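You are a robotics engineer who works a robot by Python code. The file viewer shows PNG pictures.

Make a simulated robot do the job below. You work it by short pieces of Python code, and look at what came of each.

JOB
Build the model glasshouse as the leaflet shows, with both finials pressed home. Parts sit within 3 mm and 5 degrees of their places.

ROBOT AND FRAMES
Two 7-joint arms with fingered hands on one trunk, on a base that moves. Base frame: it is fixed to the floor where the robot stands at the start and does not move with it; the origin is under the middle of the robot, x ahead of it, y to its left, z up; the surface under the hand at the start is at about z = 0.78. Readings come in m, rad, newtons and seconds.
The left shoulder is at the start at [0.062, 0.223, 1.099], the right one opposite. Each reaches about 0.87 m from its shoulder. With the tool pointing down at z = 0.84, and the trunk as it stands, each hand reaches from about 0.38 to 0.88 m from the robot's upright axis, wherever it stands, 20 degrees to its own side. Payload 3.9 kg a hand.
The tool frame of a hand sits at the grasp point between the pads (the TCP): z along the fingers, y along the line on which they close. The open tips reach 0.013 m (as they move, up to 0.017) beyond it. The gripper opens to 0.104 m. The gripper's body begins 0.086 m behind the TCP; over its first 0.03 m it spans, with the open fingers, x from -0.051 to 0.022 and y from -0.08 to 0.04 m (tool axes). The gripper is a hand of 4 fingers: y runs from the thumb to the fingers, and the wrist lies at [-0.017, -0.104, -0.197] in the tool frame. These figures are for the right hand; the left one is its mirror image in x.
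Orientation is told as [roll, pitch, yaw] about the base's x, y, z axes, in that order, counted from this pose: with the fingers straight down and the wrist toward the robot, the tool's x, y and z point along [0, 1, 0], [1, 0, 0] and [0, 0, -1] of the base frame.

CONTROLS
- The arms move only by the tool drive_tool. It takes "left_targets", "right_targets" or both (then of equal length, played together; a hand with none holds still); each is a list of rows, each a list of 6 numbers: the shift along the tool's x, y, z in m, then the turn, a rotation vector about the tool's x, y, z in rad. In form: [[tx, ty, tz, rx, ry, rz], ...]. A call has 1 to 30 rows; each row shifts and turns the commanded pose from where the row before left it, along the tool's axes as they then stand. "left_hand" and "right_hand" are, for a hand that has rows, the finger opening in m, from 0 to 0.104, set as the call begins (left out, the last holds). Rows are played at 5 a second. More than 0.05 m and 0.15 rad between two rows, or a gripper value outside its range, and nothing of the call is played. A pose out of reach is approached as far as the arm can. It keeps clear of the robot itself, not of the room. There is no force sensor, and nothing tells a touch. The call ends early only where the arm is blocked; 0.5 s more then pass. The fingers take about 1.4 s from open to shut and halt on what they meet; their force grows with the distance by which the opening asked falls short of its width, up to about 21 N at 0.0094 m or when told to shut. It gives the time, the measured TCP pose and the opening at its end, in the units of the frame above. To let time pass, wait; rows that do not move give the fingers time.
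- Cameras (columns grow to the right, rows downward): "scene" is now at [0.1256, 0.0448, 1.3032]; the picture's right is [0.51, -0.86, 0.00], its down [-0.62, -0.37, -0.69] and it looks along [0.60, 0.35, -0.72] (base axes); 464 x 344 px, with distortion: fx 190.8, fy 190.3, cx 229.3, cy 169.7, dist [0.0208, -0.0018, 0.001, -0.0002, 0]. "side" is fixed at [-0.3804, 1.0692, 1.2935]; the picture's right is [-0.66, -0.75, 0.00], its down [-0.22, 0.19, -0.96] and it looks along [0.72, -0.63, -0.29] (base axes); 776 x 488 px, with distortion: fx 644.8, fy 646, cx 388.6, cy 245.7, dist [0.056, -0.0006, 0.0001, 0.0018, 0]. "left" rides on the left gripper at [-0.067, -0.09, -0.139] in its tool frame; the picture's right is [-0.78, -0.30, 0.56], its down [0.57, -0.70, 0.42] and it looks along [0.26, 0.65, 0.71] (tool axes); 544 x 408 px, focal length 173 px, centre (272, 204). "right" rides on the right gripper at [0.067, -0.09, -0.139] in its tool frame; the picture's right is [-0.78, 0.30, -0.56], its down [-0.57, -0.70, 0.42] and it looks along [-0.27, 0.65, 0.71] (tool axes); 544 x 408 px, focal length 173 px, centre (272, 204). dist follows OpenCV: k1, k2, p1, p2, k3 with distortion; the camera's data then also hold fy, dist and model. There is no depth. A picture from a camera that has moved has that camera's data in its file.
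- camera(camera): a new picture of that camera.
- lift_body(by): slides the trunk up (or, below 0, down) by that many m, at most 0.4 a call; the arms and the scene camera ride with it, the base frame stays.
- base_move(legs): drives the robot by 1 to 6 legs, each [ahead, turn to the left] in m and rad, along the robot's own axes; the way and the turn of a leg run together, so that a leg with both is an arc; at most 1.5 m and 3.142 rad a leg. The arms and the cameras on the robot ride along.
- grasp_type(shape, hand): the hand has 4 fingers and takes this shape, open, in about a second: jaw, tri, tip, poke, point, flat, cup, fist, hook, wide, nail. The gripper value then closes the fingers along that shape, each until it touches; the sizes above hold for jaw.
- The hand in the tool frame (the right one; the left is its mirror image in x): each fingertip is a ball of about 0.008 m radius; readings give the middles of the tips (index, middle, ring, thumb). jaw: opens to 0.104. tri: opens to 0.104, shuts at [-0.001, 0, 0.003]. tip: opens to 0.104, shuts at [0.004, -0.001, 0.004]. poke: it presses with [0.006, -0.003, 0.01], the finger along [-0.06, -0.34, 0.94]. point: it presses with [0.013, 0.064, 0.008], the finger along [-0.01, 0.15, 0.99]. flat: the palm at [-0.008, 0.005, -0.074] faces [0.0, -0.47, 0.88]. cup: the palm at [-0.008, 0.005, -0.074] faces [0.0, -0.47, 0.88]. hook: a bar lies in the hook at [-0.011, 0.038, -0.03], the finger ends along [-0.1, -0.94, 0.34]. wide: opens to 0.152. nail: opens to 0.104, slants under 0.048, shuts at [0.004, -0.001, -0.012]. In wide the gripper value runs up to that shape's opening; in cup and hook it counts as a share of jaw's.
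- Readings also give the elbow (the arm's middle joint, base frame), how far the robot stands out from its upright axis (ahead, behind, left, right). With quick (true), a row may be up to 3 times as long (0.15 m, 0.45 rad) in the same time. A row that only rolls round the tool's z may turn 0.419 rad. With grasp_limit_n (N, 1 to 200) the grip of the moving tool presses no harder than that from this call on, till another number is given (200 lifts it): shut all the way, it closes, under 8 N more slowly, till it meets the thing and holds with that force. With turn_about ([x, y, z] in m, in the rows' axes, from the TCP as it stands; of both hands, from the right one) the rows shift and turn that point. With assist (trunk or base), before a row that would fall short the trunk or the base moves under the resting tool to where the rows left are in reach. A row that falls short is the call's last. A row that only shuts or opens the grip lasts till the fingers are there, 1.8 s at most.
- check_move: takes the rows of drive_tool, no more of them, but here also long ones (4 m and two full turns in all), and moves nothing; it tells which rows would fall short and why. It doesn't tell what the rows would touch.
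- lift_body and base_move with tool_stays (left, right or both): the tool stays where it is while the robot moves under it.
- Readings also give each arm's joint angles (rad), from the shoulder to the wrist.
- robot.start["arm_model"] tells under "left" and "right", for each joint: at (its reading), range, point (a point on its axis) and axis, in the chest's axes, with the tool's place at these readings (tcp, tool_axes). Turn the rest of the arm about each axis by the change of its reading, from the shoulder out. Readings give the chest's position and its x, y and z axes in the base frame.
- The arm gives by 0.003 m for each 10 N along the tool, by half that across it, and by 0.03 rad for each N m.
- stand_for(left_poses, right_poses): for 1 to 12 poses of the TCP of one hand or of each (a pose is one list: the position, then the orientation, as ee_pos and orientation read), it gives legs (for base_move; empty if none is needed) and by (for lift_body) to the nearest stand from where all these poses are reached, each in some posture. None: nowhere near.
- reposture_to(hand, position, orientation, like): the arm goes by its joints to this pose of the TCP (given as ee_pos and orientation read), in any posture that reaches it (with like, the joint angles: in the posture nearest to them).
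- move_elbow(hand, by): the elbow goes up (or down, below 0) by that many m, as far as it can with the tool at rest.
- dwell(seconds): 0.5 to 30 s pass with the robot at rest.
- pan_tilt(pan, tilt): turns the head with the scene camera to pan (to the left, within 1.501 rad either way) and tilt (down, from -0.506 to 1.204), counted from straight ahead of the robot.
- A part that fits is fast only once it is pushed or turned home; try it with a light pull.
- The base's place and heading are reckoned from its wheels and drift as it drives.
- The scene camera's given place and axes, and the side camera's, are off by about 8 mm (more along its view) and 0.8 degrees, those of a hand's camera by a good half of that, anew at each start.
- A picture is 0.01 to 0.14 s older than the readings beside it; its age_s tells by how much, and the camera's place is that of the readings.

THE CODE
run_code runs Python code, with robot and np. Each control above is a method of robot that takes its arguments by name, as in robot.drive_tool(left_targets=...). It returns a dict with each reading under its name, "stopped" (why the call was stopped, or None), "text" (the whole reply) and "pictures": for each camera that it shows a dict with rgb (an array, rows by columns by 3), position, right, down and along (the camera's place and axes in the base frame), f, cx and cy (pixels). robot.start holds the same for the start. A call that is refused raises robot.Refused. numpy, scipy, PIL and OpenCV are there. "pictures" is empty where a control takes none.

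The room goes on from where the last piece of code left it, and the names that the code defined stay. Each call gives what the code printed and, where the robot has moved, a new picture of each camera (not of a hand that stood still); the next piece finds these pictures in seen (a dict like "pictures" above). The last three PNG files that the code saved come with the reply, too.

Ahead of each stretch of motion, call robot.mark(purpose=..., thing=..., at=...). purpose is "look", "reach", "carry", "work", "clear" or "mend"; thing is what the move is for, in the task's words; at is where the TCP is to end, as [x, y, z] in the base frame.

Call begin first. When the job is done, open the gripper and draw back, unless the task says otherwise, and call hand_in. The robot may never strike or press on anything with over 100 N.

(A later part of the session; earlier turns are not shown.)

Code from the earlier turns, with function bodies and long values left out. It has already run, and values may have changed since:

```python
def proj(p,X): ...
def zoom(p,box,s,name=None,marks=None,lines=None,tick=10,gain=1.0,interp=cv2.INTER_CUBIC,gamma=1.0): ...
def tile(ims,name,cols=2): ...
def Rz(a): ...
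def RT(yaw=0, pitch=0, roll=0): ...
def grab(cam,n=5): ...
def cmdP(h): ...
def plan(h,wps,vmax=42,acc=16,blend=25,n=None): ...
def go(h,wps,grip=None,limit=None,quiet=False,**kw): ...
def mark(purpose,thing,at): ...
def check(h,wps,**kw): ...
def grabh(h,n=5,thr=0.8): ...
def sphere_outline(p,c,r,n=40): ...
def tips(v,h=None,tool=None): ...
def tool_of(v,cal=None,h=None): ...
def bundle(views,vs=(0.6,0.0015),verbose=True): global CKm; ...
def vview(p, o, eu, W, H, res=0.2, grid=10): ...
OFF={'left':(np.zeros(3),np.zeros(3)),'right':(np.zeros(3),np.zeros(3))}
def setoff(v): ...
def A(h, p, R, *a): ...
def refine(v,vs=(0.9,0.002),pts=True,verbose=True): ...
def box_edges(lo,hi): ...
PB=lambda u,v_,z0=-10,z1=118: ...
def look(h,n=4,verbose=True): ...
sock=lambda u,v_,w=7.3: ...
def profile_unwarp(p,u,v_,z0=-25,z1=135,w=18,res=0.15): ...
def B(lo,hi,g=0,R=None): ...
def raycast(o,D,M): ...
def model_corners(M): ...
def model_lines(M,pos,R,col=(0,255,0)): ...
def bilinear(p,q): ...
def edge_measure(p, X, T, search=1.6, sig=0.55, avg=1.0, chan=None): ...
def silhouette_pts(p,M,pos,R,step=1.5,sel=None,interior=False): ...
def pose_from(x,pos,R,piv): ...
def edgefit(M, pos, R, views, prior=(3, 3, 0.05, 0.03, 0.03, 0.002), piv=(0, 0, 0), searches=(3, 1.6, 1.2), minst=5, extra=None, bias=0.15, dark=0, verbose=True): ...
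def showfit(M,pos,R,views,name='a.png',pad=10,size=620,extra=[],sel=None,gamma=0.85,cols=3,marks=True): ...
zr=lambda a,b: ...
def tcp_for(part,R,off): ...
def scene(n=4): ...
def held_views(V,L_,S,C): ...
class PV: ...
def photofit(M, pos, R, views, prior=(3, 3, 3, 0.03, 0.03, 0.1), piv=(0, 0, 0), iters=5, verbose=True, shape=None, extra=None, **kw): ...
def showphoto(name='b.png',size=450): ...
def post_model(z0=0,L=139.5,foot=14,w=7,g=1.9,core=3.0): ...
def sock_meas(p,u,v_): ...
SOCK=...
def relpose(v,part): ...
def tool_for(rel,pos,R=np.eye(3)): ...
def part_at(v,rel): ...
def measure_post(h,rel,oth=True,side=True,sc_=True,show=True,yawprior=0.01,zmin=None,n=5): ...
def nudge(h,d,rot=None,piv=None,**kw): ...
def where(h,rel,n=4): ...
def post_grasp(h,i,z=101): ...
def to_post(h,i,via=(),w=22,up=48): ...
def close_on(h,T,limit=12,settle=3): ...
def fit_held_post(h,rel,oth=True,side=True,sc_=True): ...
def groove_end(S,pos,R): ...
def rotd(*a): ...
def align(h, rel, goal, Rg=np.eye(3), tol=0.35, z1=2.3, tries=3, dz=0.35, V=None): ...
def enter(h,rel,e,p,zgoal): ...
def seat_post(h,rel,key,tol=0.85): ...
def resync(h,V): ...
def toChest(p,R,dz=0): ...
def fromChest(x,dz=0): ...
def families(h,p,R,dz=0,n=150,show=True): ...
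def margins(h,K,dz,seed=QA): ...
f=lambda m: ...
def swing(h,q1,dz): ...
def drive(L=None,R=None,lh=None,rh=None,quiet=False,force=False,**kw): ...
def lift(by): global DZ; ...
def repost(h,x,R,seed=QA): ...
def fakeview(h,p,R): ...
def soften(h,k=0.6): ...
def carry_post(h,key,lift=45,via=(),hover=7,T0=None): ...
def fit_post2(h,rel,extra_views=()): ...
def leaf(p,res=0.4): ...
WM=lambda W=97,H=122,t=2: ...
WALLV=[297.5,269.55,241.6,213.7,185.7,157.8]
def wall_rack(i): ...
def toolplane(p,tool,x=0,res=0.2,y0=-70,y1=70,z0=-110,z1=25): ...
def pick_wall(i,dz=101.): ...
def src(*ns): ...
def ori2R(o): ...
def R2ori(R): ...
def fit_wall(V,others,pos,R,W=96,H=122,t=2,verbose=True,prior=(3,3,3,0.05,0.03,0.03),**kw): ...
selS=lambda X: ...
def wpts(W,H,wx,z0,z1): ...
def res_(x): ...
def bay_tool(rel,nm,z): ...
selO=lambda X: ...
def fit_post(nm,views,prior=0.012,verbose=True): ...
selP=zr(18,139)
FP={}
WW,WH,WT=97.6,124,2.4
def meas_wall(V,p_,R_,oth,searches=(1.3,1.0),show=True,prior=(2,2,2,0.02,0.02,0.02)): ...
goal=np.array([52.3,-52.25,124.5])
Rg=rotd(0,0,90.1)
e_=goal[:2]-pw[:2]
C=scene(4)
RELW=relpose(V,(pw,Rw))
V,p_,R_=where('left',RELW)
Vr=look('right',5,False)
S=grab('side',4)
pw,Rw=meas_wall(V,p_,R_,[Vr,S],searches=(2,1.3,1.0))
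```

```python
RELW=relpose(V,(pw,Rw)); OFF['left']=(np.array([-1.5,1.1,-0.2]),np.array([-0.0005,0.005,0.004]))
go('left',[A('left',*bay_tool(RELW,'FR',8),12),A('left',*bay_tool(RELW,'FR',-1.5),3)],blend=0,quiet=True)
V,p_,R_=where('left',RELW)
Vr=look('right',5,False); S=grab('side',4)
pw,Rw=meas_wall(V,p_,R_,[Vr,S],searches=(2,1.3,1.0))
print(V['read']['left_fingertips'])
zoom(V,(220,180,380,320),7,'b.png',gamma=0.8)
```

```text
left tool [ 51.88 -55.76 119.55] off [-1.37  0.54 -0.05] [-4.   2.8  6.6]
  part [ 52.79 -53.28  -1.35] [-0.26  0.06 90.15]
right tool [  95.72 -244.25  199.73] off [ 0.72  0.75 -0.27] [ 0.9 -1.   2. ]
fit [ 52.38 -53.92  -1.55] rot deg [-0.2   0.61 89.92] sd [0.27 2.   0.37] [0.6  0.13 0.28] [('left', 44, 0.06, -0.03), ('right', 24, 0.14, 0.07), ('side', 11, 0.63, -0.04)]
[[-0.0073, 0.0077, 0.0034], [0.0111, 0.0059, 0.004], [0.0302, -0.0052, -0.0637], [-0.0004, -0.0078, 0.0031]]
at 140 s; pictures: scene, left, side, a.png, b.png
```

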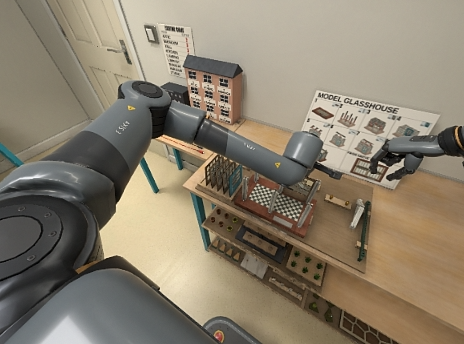

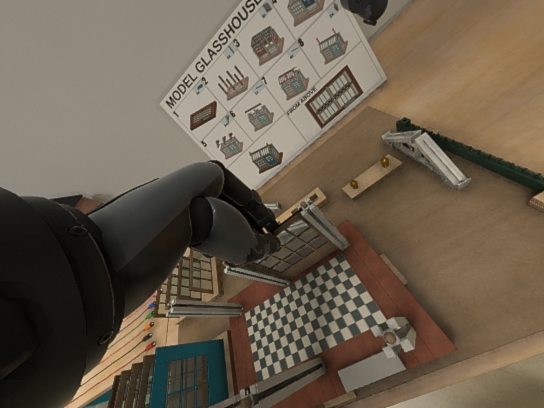

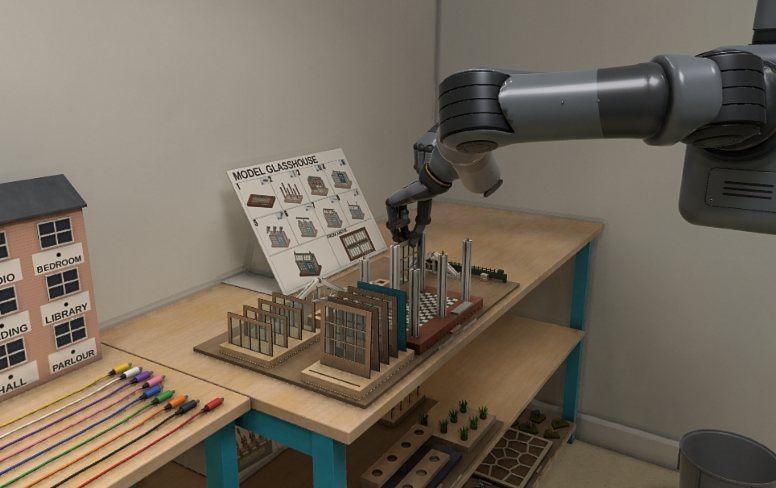

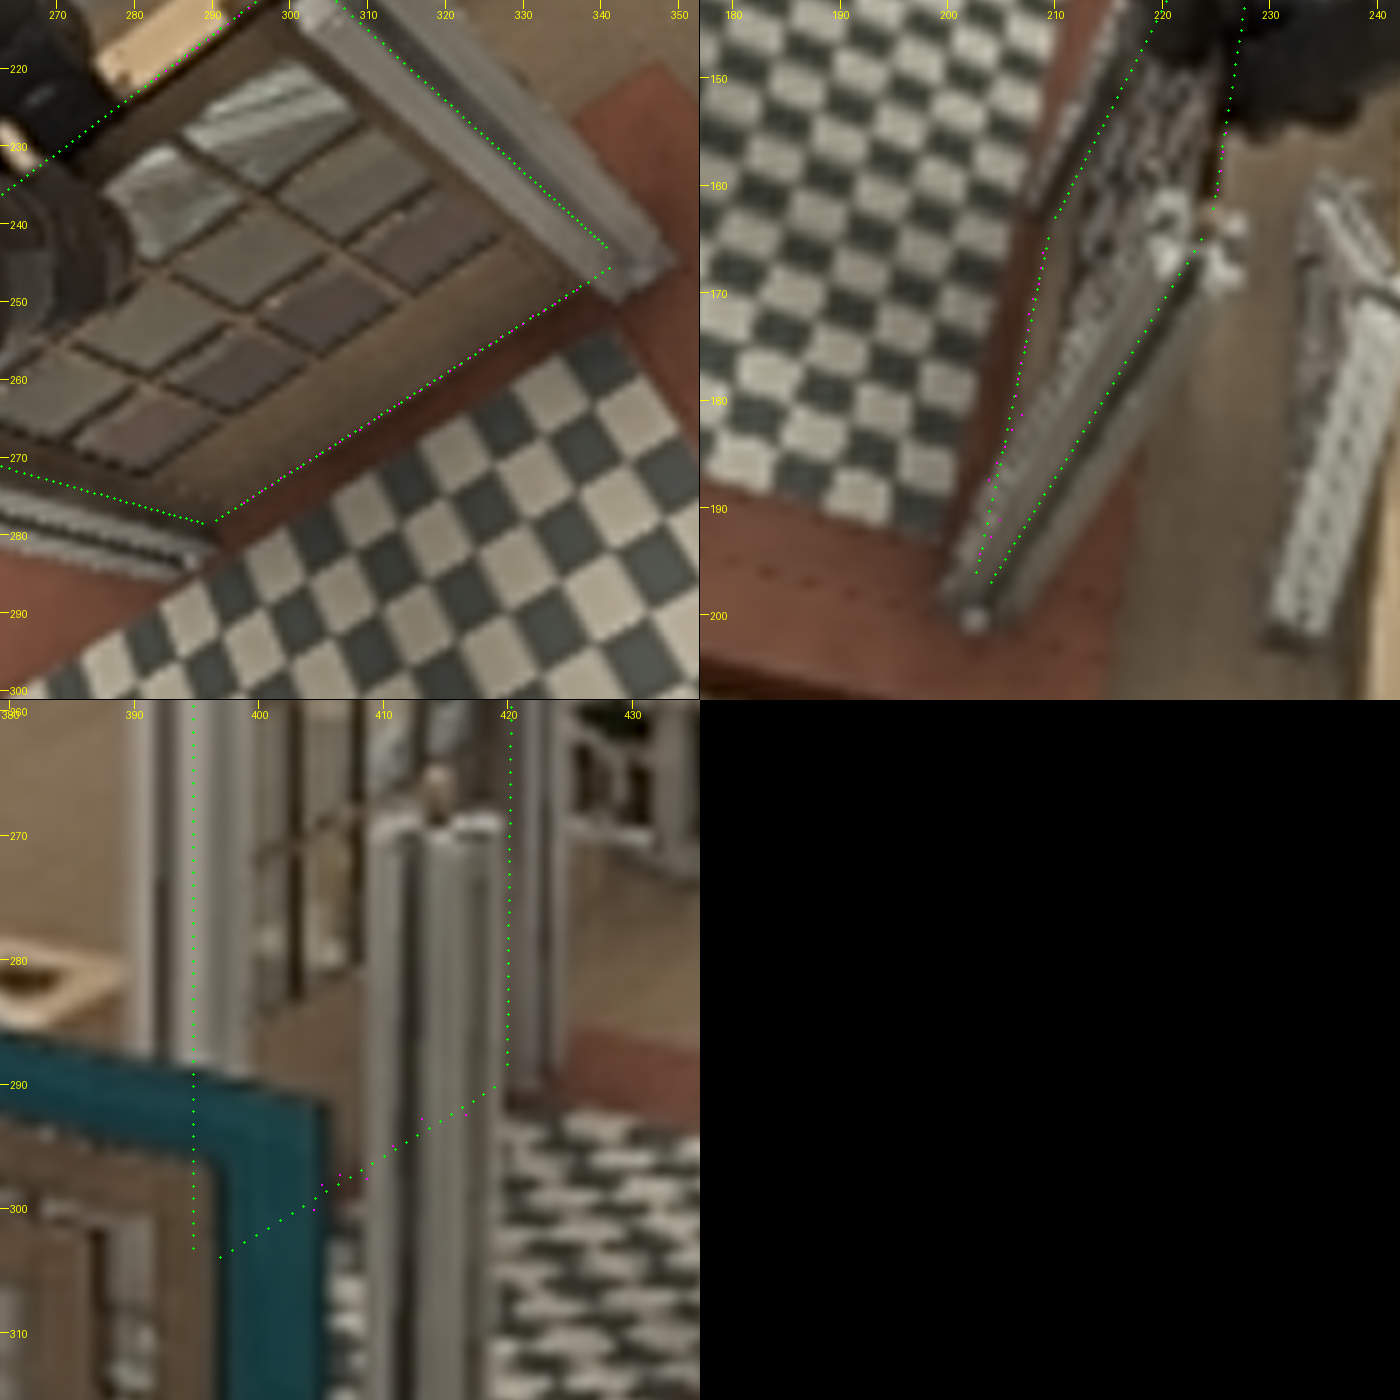

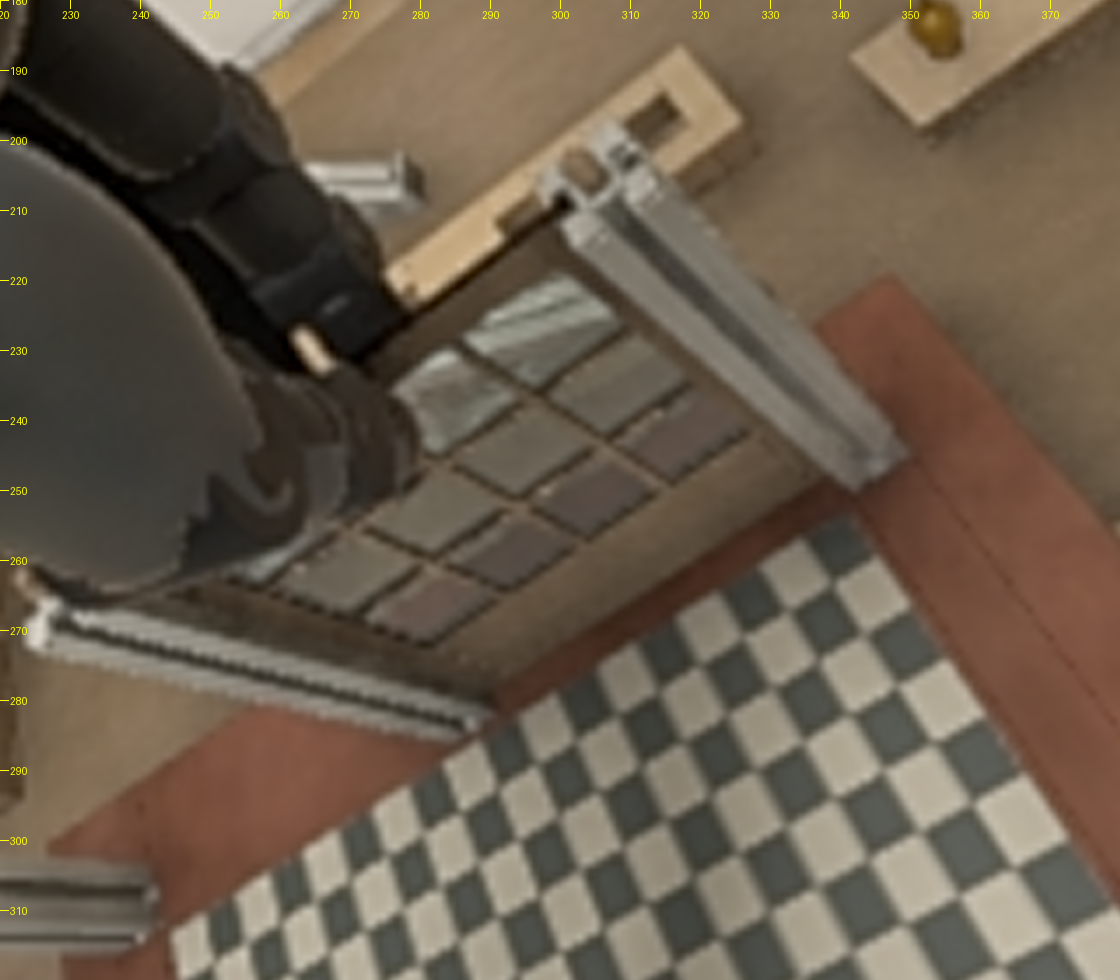

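```python
C=scene(4)
def rack_lines(i,top):
    v0=WALLV[i]; return [np.array([[-68.6,top,104.5],[28.8,top,104.5]]),np.array([[-68.6,top,104.5],[-68.6,v0+(top-v0)*0.1,-6]])]
def show_rack(views,tops,name='a.png'):
    L=sum([rack_lines(i,WALLV[i]+t) for i,t in tops.items()],[]); ims=[]
    for vw in views:
        q=proj(vw,np.concatenate(L)); lo=q.min(0)-8;hi=q.max(0)+8; s=850/max(hi-lo)
        ims.append(zoom(vw,(*lo,*hi),s,lines=L,gamma=0.8))
    tile(ims,name,2)
show_rack([S,Vr,V,C],{1:-2.6,2:2.6,3:2.6,4:2.6,5:2.6})
```

```text
at 140 s; pictures: a.png
```

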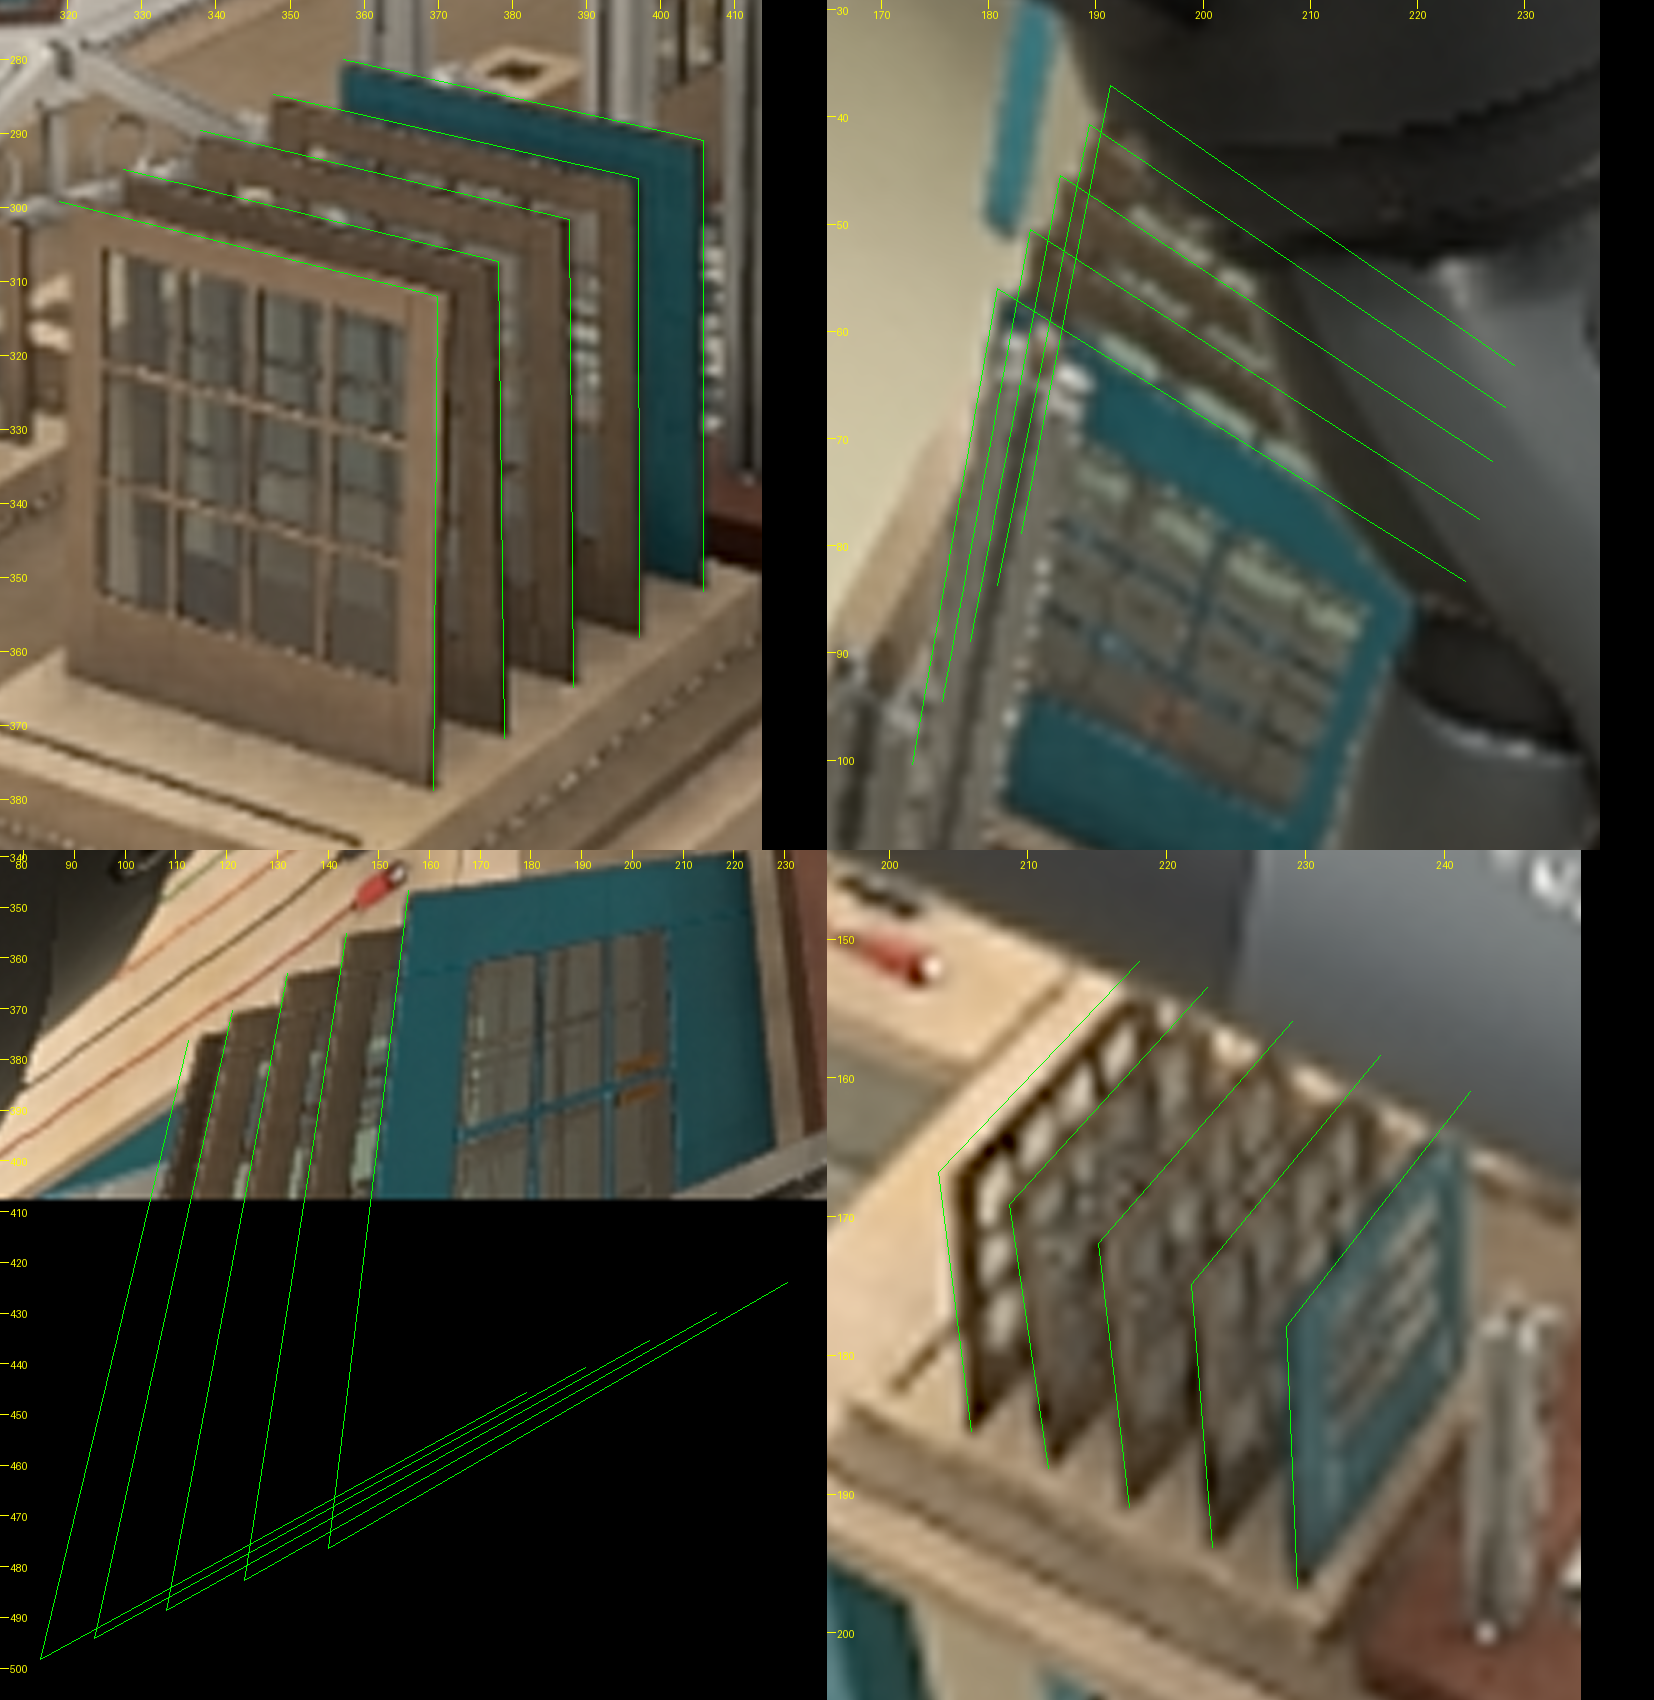

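```python
RELW0=(np.array([1.8,-4.6,120.7]),RELW[1].copy())
def wall_grasp(i,dv=0,dz=0): return tool_for(RELW0,[-20,WALLV[i]+dv,-19.5+dz],np.eye(3))
def to_wall(i,top):
    pc,Rc=cmdP('left'); OFF['left']=(np.array([0.1,0.2,0.]),np.array([-0.002,0.0035,-0.001]))
    Tg=wall_grasp(i,top+3.0,17)
    mark('clear','wall panel',pc+[0,0,40])
    rows=[[0.]*6]*2+plan('left',[(pc+[0,0,14],Rc,8),(pc+[0,0,52],Rc),A('left',Tg[0]+[0,0,42],Tg[1]),A('left',*Tg,14)],blend=[0,22,25])
    drive(L=rows[:6],lh=11,quiet=True) if False else None
    mark('reach','wall panel' if i<5 else 'door',wall_grasp(i)[0])
    drive(L=rows,lh=11,quiet=True)
    return look('left',5)
print(wall_grasp(1))
V=to_wall(1,-7); S=grab('side',4); Vr=look('right',4,False)
print(np.round(tips(V),1))
show_rack([S,V],{1:-7,2:2.6})
q=proj(Vr,[52,-52,60])[0]; zoom(Vr,(q[0]-50,q[1]-60,q[0]+50,q[1]+50),8,'b.png',lines=model_lines(WM(WW,WH,WT),np.array([52.4,-52.3,-1.5]),rotd(0,0,90)))
```

```text
(array([-23.7912, 269.9943, 101.2407]), array([[ 0.9987, -0.0488,  0.0147],
       [-0.0482, -0.998 , -0.041 ],
       [ 0.0166,  0.0402, -0.9991]]))
left n 48 rms 0.09 dv [ 0.2  1.  -0.9 -1.4 -1.8 -1. ]
left tool [-24.9  267.54 117.1 ] off [-1.01  1.75 -1.14] [-2.2  0.5 -0.4]
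right tool [  95.67 -244.21  199.82] off [ 0.67  0.79 -0.18] [ 0.7 -1.1  1.7]
[[-33.3 254.3 113.1]
 [-14.9 254.2 113.7]
 [  4.2 275.4 171.4]
 [-23.7 280.8 114. ]]
at 146 s; pictures: scene, left, side, a.png, b.png
```

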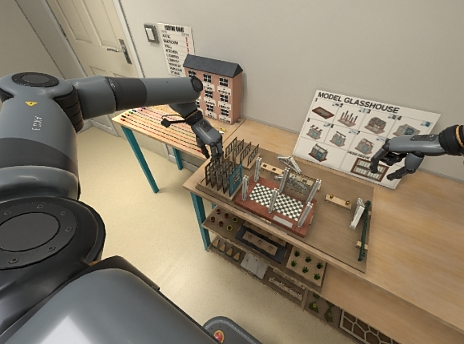

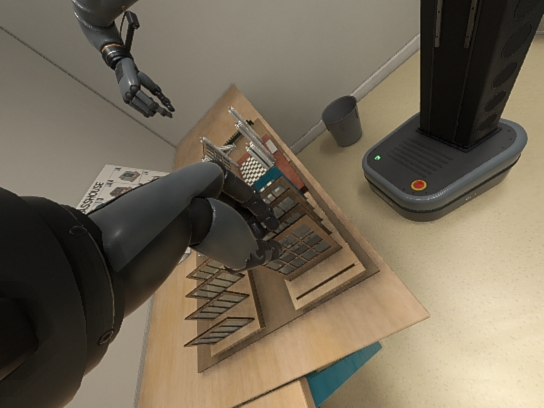

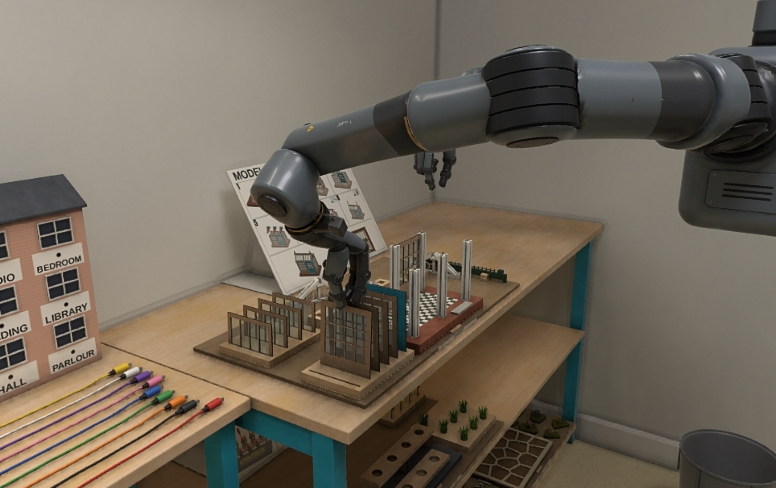

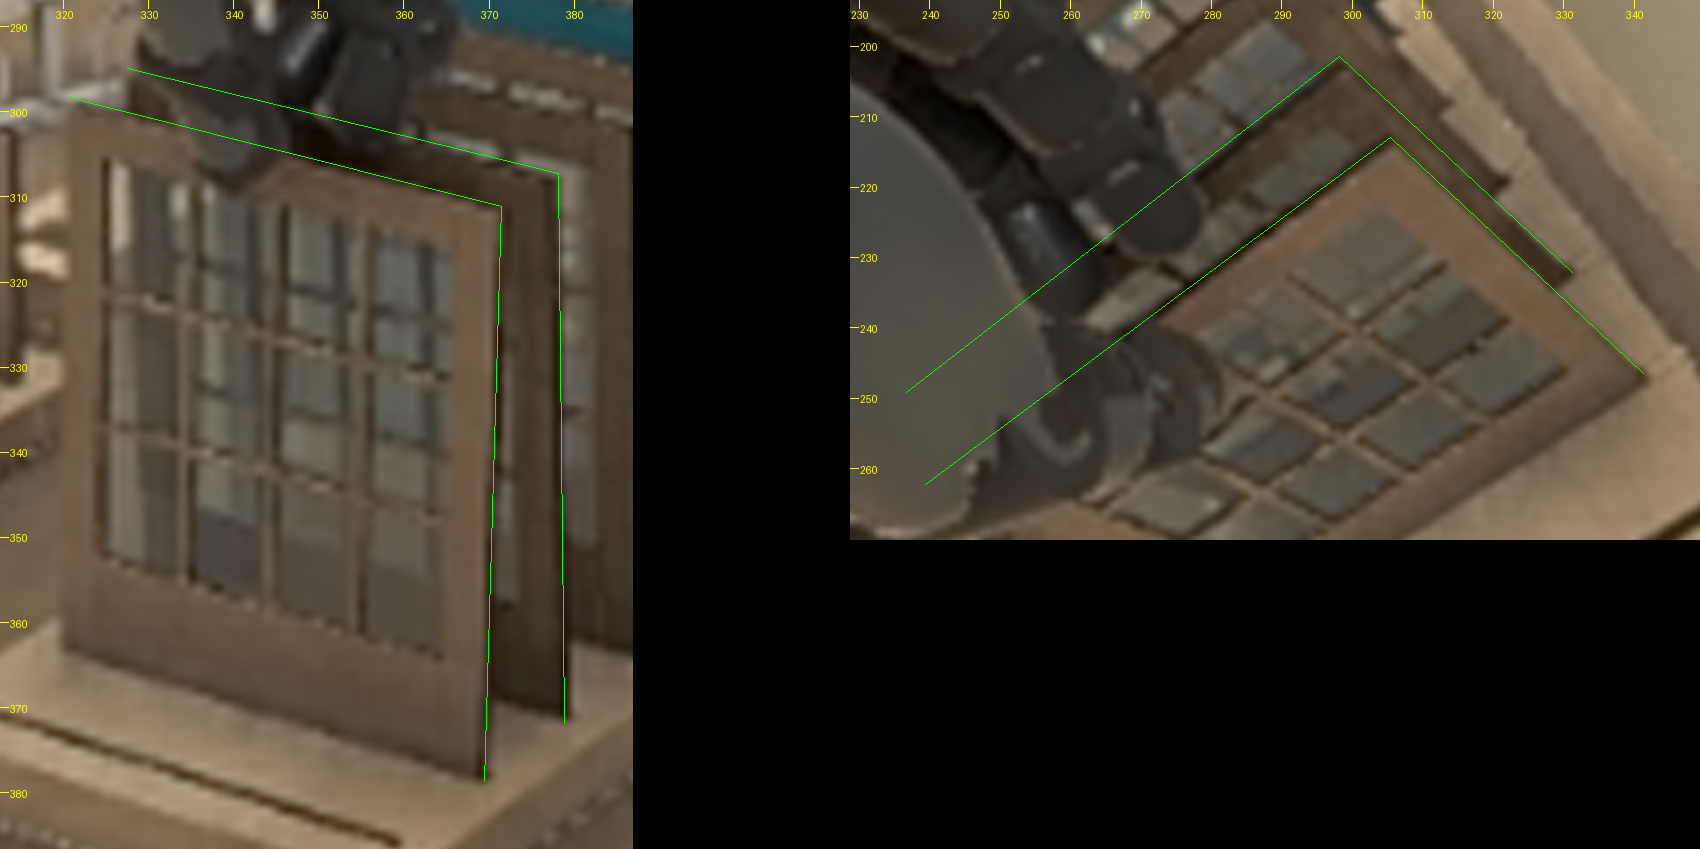

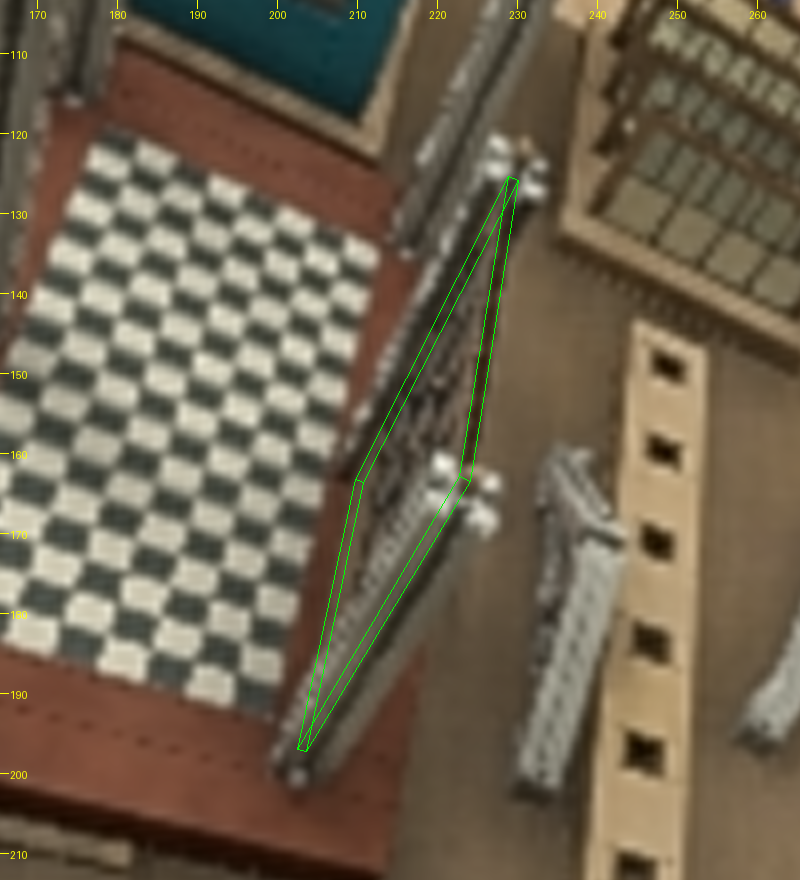

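```python
RWG=rotd(-2.35,0,0)@rotd(0,0,-2.7)@RT(-90)
def wall_grasp(i,dv=0,dz=0): return np.array([-20.6,WALLV[i]+0.4+dv,101.2+dz]),RWG
def pick_wall(i,top):
    soften('left',0.7)
    go('left',[A('left',*wall_grasp(i,top+3.5,6.5)),A('left',*wall_grasp(i,4.0,0))],vmax=6,blend=2,quiet=True)
    rows=plan('left',[A('left',*wall_grasp(i))],n=2)+[[0.]*6]*3
    r=drive(L=rows,lh=0,grasp_limit_n=12,quiet=True); print('grip',r['left_grip_width'],r['left_fingertips'])
    return look('left',5)
V=pick_wall(1,-7); S=grab('side',4)
show_rack([S,V],{1:0,2:2.6,3:2.6})
```

```text
grip 0.0009 [[-0.0072, 0.0063, 0.0041], [0.0111, 0.0077, 0.0033], [0.0297, -0.0065, -0.0592], [-0.0002, -0.0078, 0.0017]]
left n 43 rms 0.10 dv [ 0.8  0.1 -0.3 -1.5  0.1 -2.4]
left tool [-21.18 269.85 102.4 ] off [-1.59  1.06  0.52] [ 2.1 -2.6  2. ]
at 148 s; pictures: scene, left, side, a.png
```

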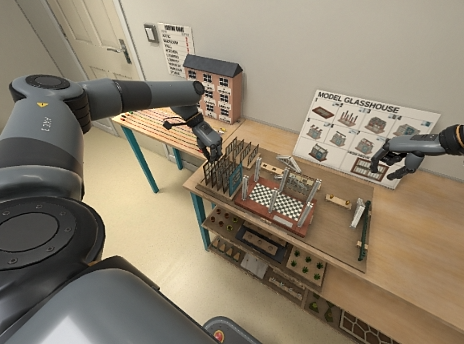

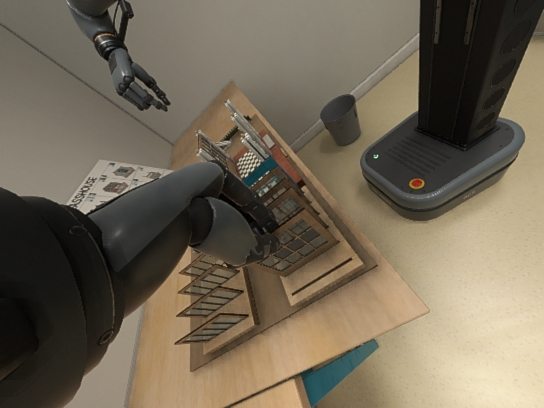

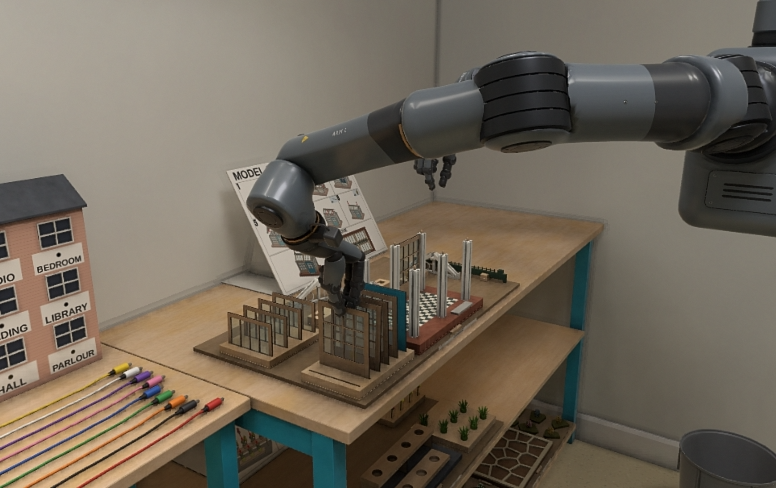

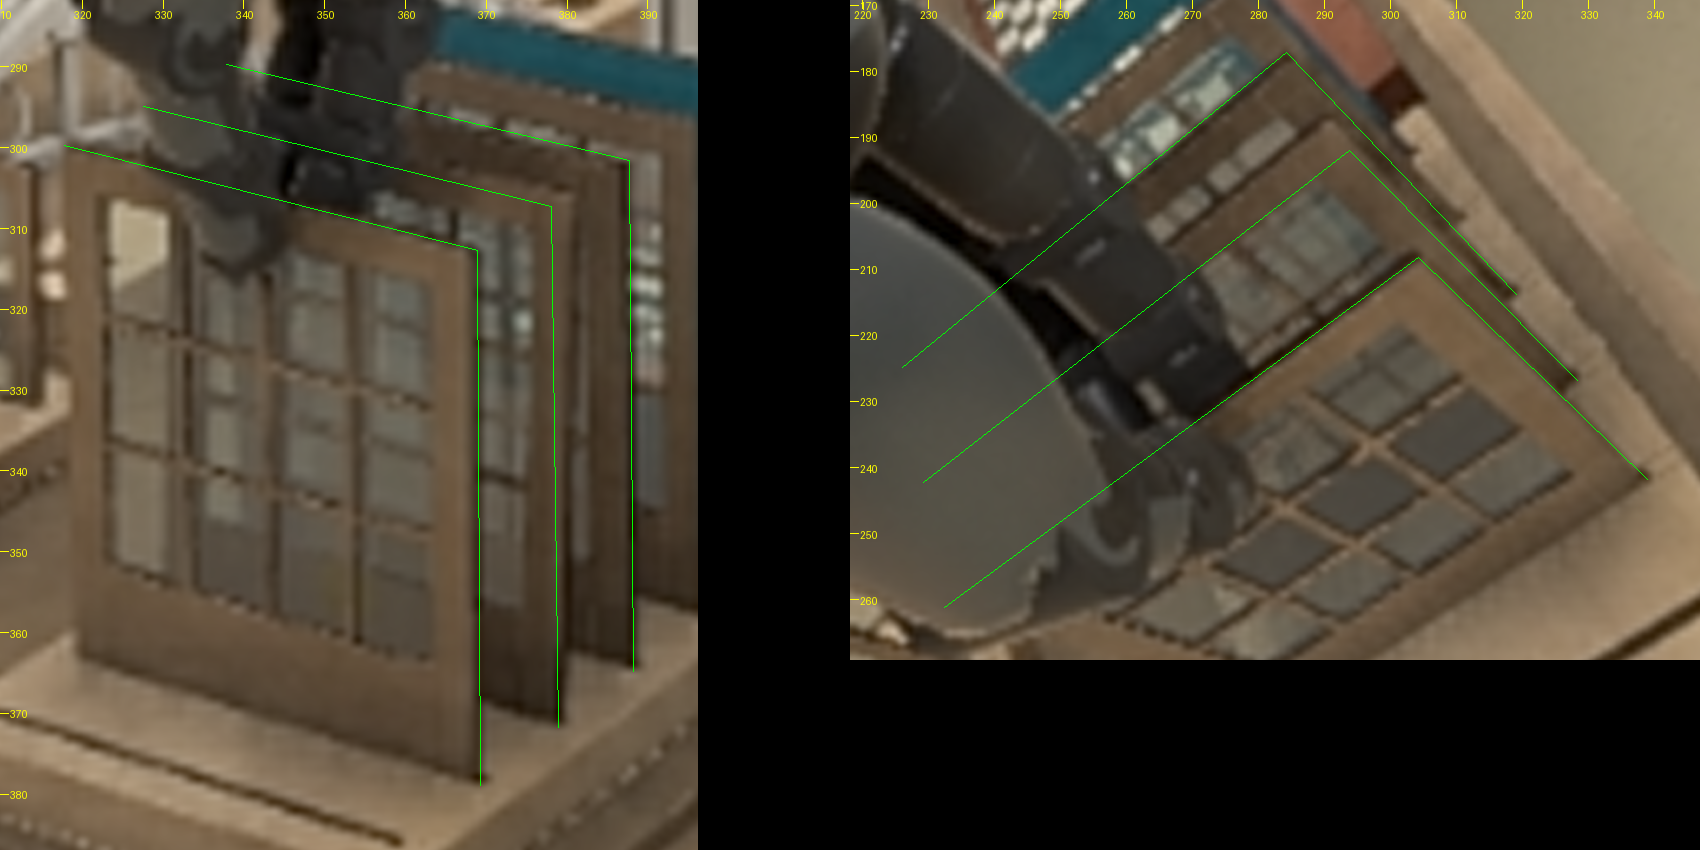

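```python
def carry_wall(i,nm,V,thing='wall panel'):
    rel=relpose(V,(np.array([-20,WALLV[i],-19.5]),np.eye(3)))
    pc,Rc=cmdP('left'); OFF['left']=(np.array([-1.1,0.7,-0.2]),np.array([-0.001,0.0035,0.001]))
    Tb=bay_tool(rel,nm,138); mark('carry',thing,bay_tool(rel,nm,0)[0])
    go('left',[(pc+[0,0,16],Rc,6),(pc+[0,0,166],Rc,36),A('left',Tb[0]+[0,0,14],Tb[1],36),A('left',*Tb,12)],blend=[0,22,10],quiet=True)
    V,p_,R_=where('left',rel,6); print(V['read']['left_fingertips']); return V,p_,R_
def search_wall(V,p_,R_,oth):
    # several starts, as the panel may have swung in the fingers
    best=None; piv=p_+R_@[0,0,WH-8]; M=WM(WW,WH,WT)
    for tx in(-2.5,0,2.5):
        for yw in(-4,0,4):
            Ri=R_@rotd(tx,0,yw); pi=piv-Ri@[0,0,WH-8]
            vs=[(V,lambda X:(X[:,2]<WH-25)|(np.abs(X[:,0])>25))]+[(o,selO,0.7 if o['cam']=='side' else 1) for o in oth]
            p,Rr=edgefit(M,pi,Ri,vs,prior=(2,2,2,0.03,0.02,0.04),piv=(0,0,WH-8),searches=(2,1.3,1.0),bias=0.1,verbose=False)
            sc_=0
            for vw,X,q,n,sg,w in edgefit.D:
                if len(X): sc_+=(w*np.exp(-0.5*(((proj(vw,X@Rr.T+p)-q)*n).sum(1)/0.25)**2)).sum()
            if best is None or sc_>best[0]: best=(sc_,p,Rr)
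    print('score',round(best[0])); return meas_wall(V,best[1],best[2],oth)
V,p_,R_=carry_wall(1,'FL',V)
Vr=look('right',5,False); S=grab('side',4); C=scene(4)
pw,Rw=search_wall(V,p_,R_,[Vr,S,C])
for nm in('FL','FM'):
    FP[nm]=fit_post(nm,[(V,selP),(Vr,zr(70,139)),(S,zr(70,139),0.7),(C,selP)])
```

```text
left tool [ 52.37  51.87 261.54] off [-0.84  1.35  1.44] [ 2.8  2.5 -2.2]
  part [ 52.78  53.52 139.64] [ 0.13 -0.22 89.82]
[[-0.0072, 0.0063, 0.0041], [0.0111, 0.0077, 0.0033], [0.0295, -0.0039, -0.0636], [-0.0002, -0.0078, 0.0017]]
right tool [  95.74 -244.07  199.9 ] off [ 0.74  0.93 -0.1 ] [ 0.5 -1.1  1.7]
score 258
fit [ 47.86  50.89 140.34] rot deg [ 1.16  2.95 88.16] sd [0.06 0.08 0.11] [0.07 0.05 0.09] [('left', 106, 0.13, 0.01), ('right', 111, 0.07, -0.06), ('side', 111, 0.14, 0.0), ('scene', 63, 0.16, 0.02)]
fit [ 52.26 104.97 -14.99] rot deg [0.31 0.   0.21] sd [0.13 0.13 0.5 ] [0.12 0.09 1.05] [('left', 33, 0.1, 0.12), ('right', 29, 0.39, 0.06), ('side', 33, 0.23, 0.03), ('scene', 25, 0.13, 0.2)]
FL top [ 52.27 104.22 124.51] d [-0.13 -0.58]
fit [ 52.26   0.19 -15.01] rot deg [-0.14 -0.32  0.69] sd [0.14 0.12 0.5 ] [0.1  0.11 0.97] [('left', 28, 0.13, -0.06), ('right', 27, 0.24, -0.05), ('side', 39, 0.21, -0.01), ('scene', 24, 0.16, -0.16)]
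FM top [ 51.49   0.52 124.48] d [-0.91  0.55]
at 154 s; pictures: scene, left, side, a.png
```

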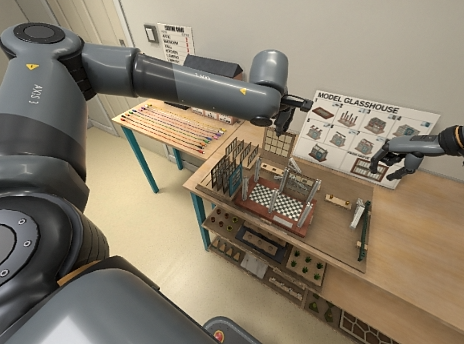

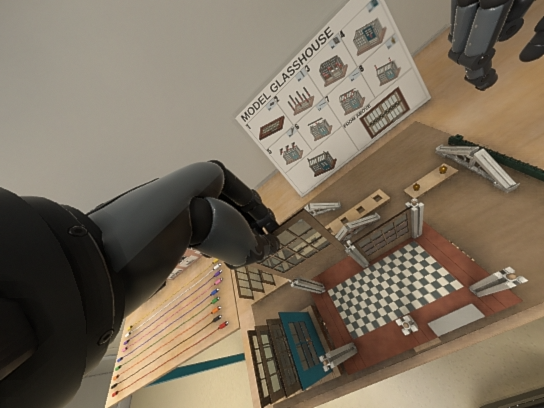

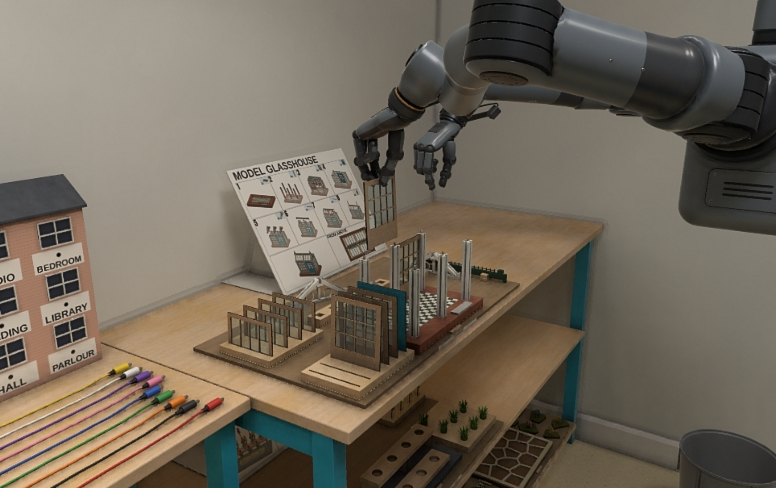

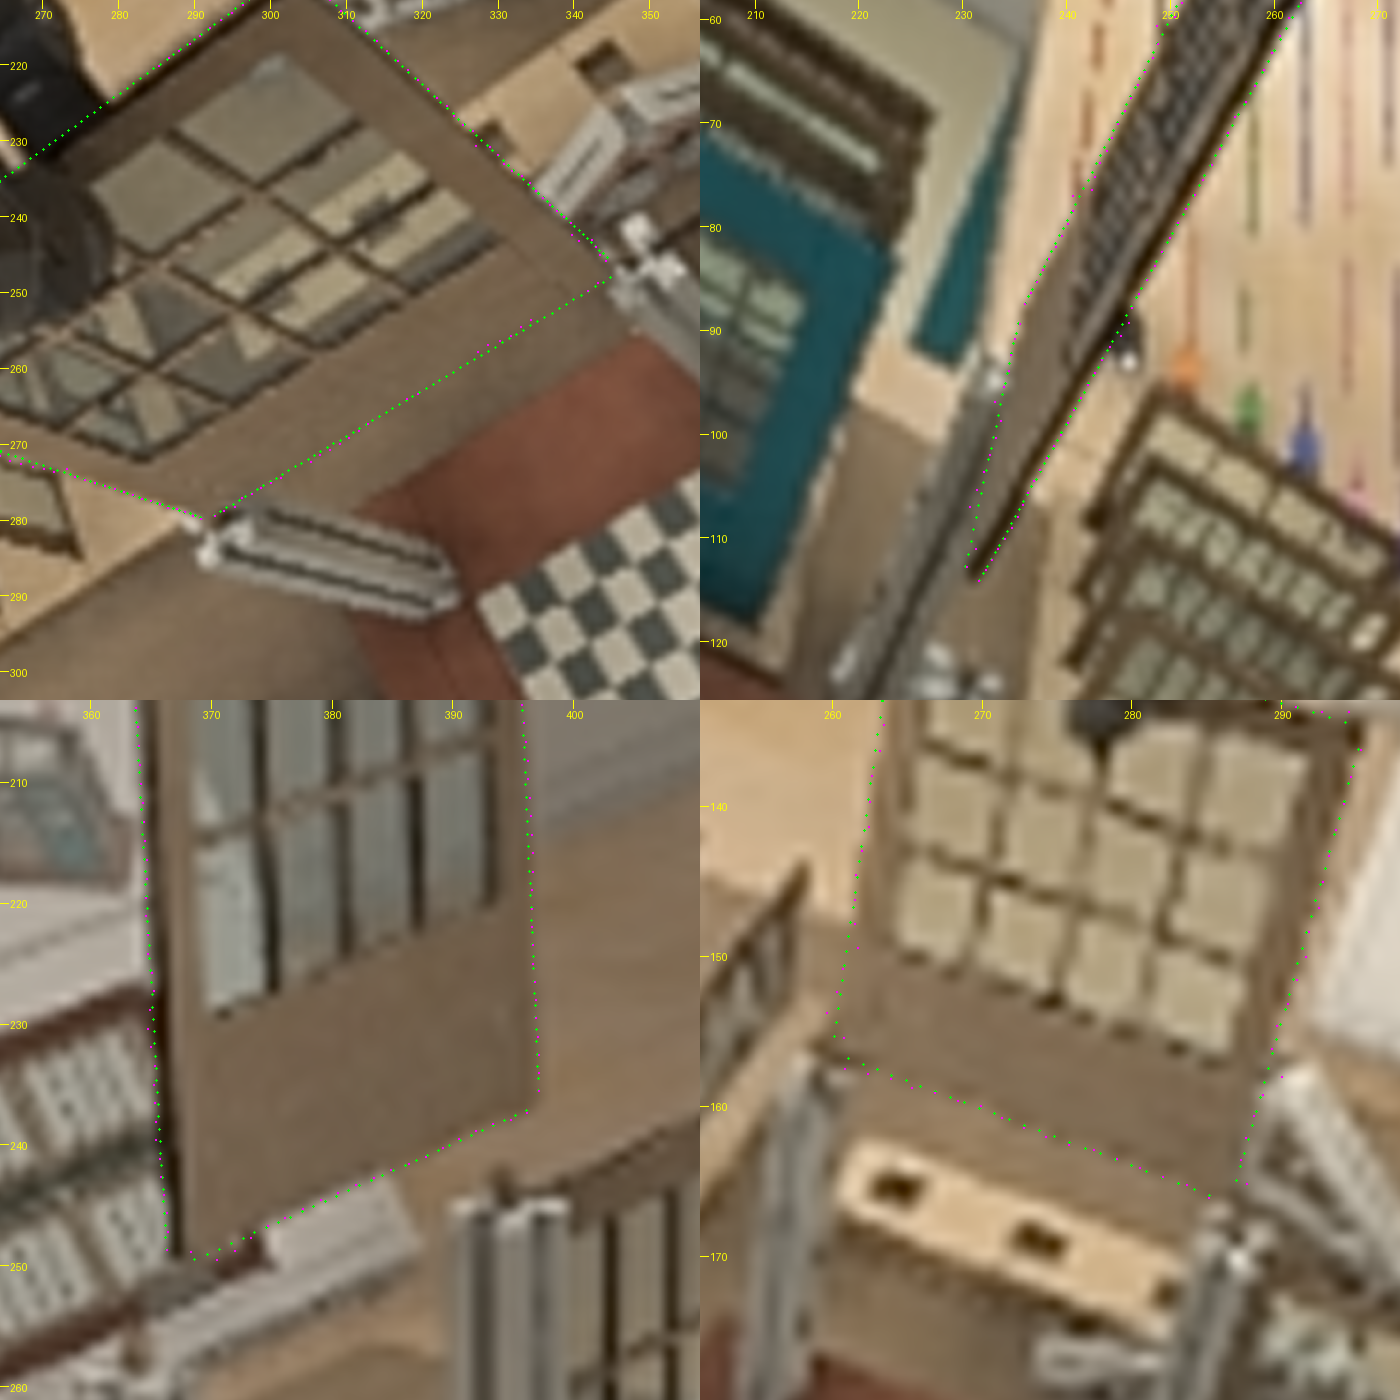

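```python
RELW=relpose(V,(pw,Rw)); print(RELW)
def show_tops(views,names,poses=None,name='a.png',hw=11,size=420):
    ims=[]
    for nm in names:
        top=np.r_[SOCK[nm][:2],124.] if poses is None else np.r_[poses[nm][:2],124.]
        L=[top+np.array([[a*x0,b*y0,0] for x0,y0 in((2.2,2.2),(7,2.2),(7,7),(2.2,7),(2.2,2.2))]) for a in(-1,1) for b in(-1,1)]+[(top+np.array([[0,0,0],[0,0,7.]]),(255,0,0))]
        for vw in views:
            q=proj(vw,top)[0]; h_=hw*vw['f']/np.linalg.norm(vw['position']-top)*1.6
            ims.append(zoom(vw,(q[0]-h_,q[1]-h_,q[0]+h_,q[1]+h_),size/(2*h_),tick=0,lines=L,gamma=0.9))
    tile(ims,name,len(views))
show_tops([V,Vr,S,C],['FM','FL','FR'])
```

```text
(array([ -2.3111,  -9.0433, 120.9246]), array([[ 0.9994, -0.015 ,  0.0306],
       [-0.0175, -0.9964,  0.083 ],
       [ 0.0292, -0.0835, -0.9961]]))
at 154 s; pictures: a.png
```

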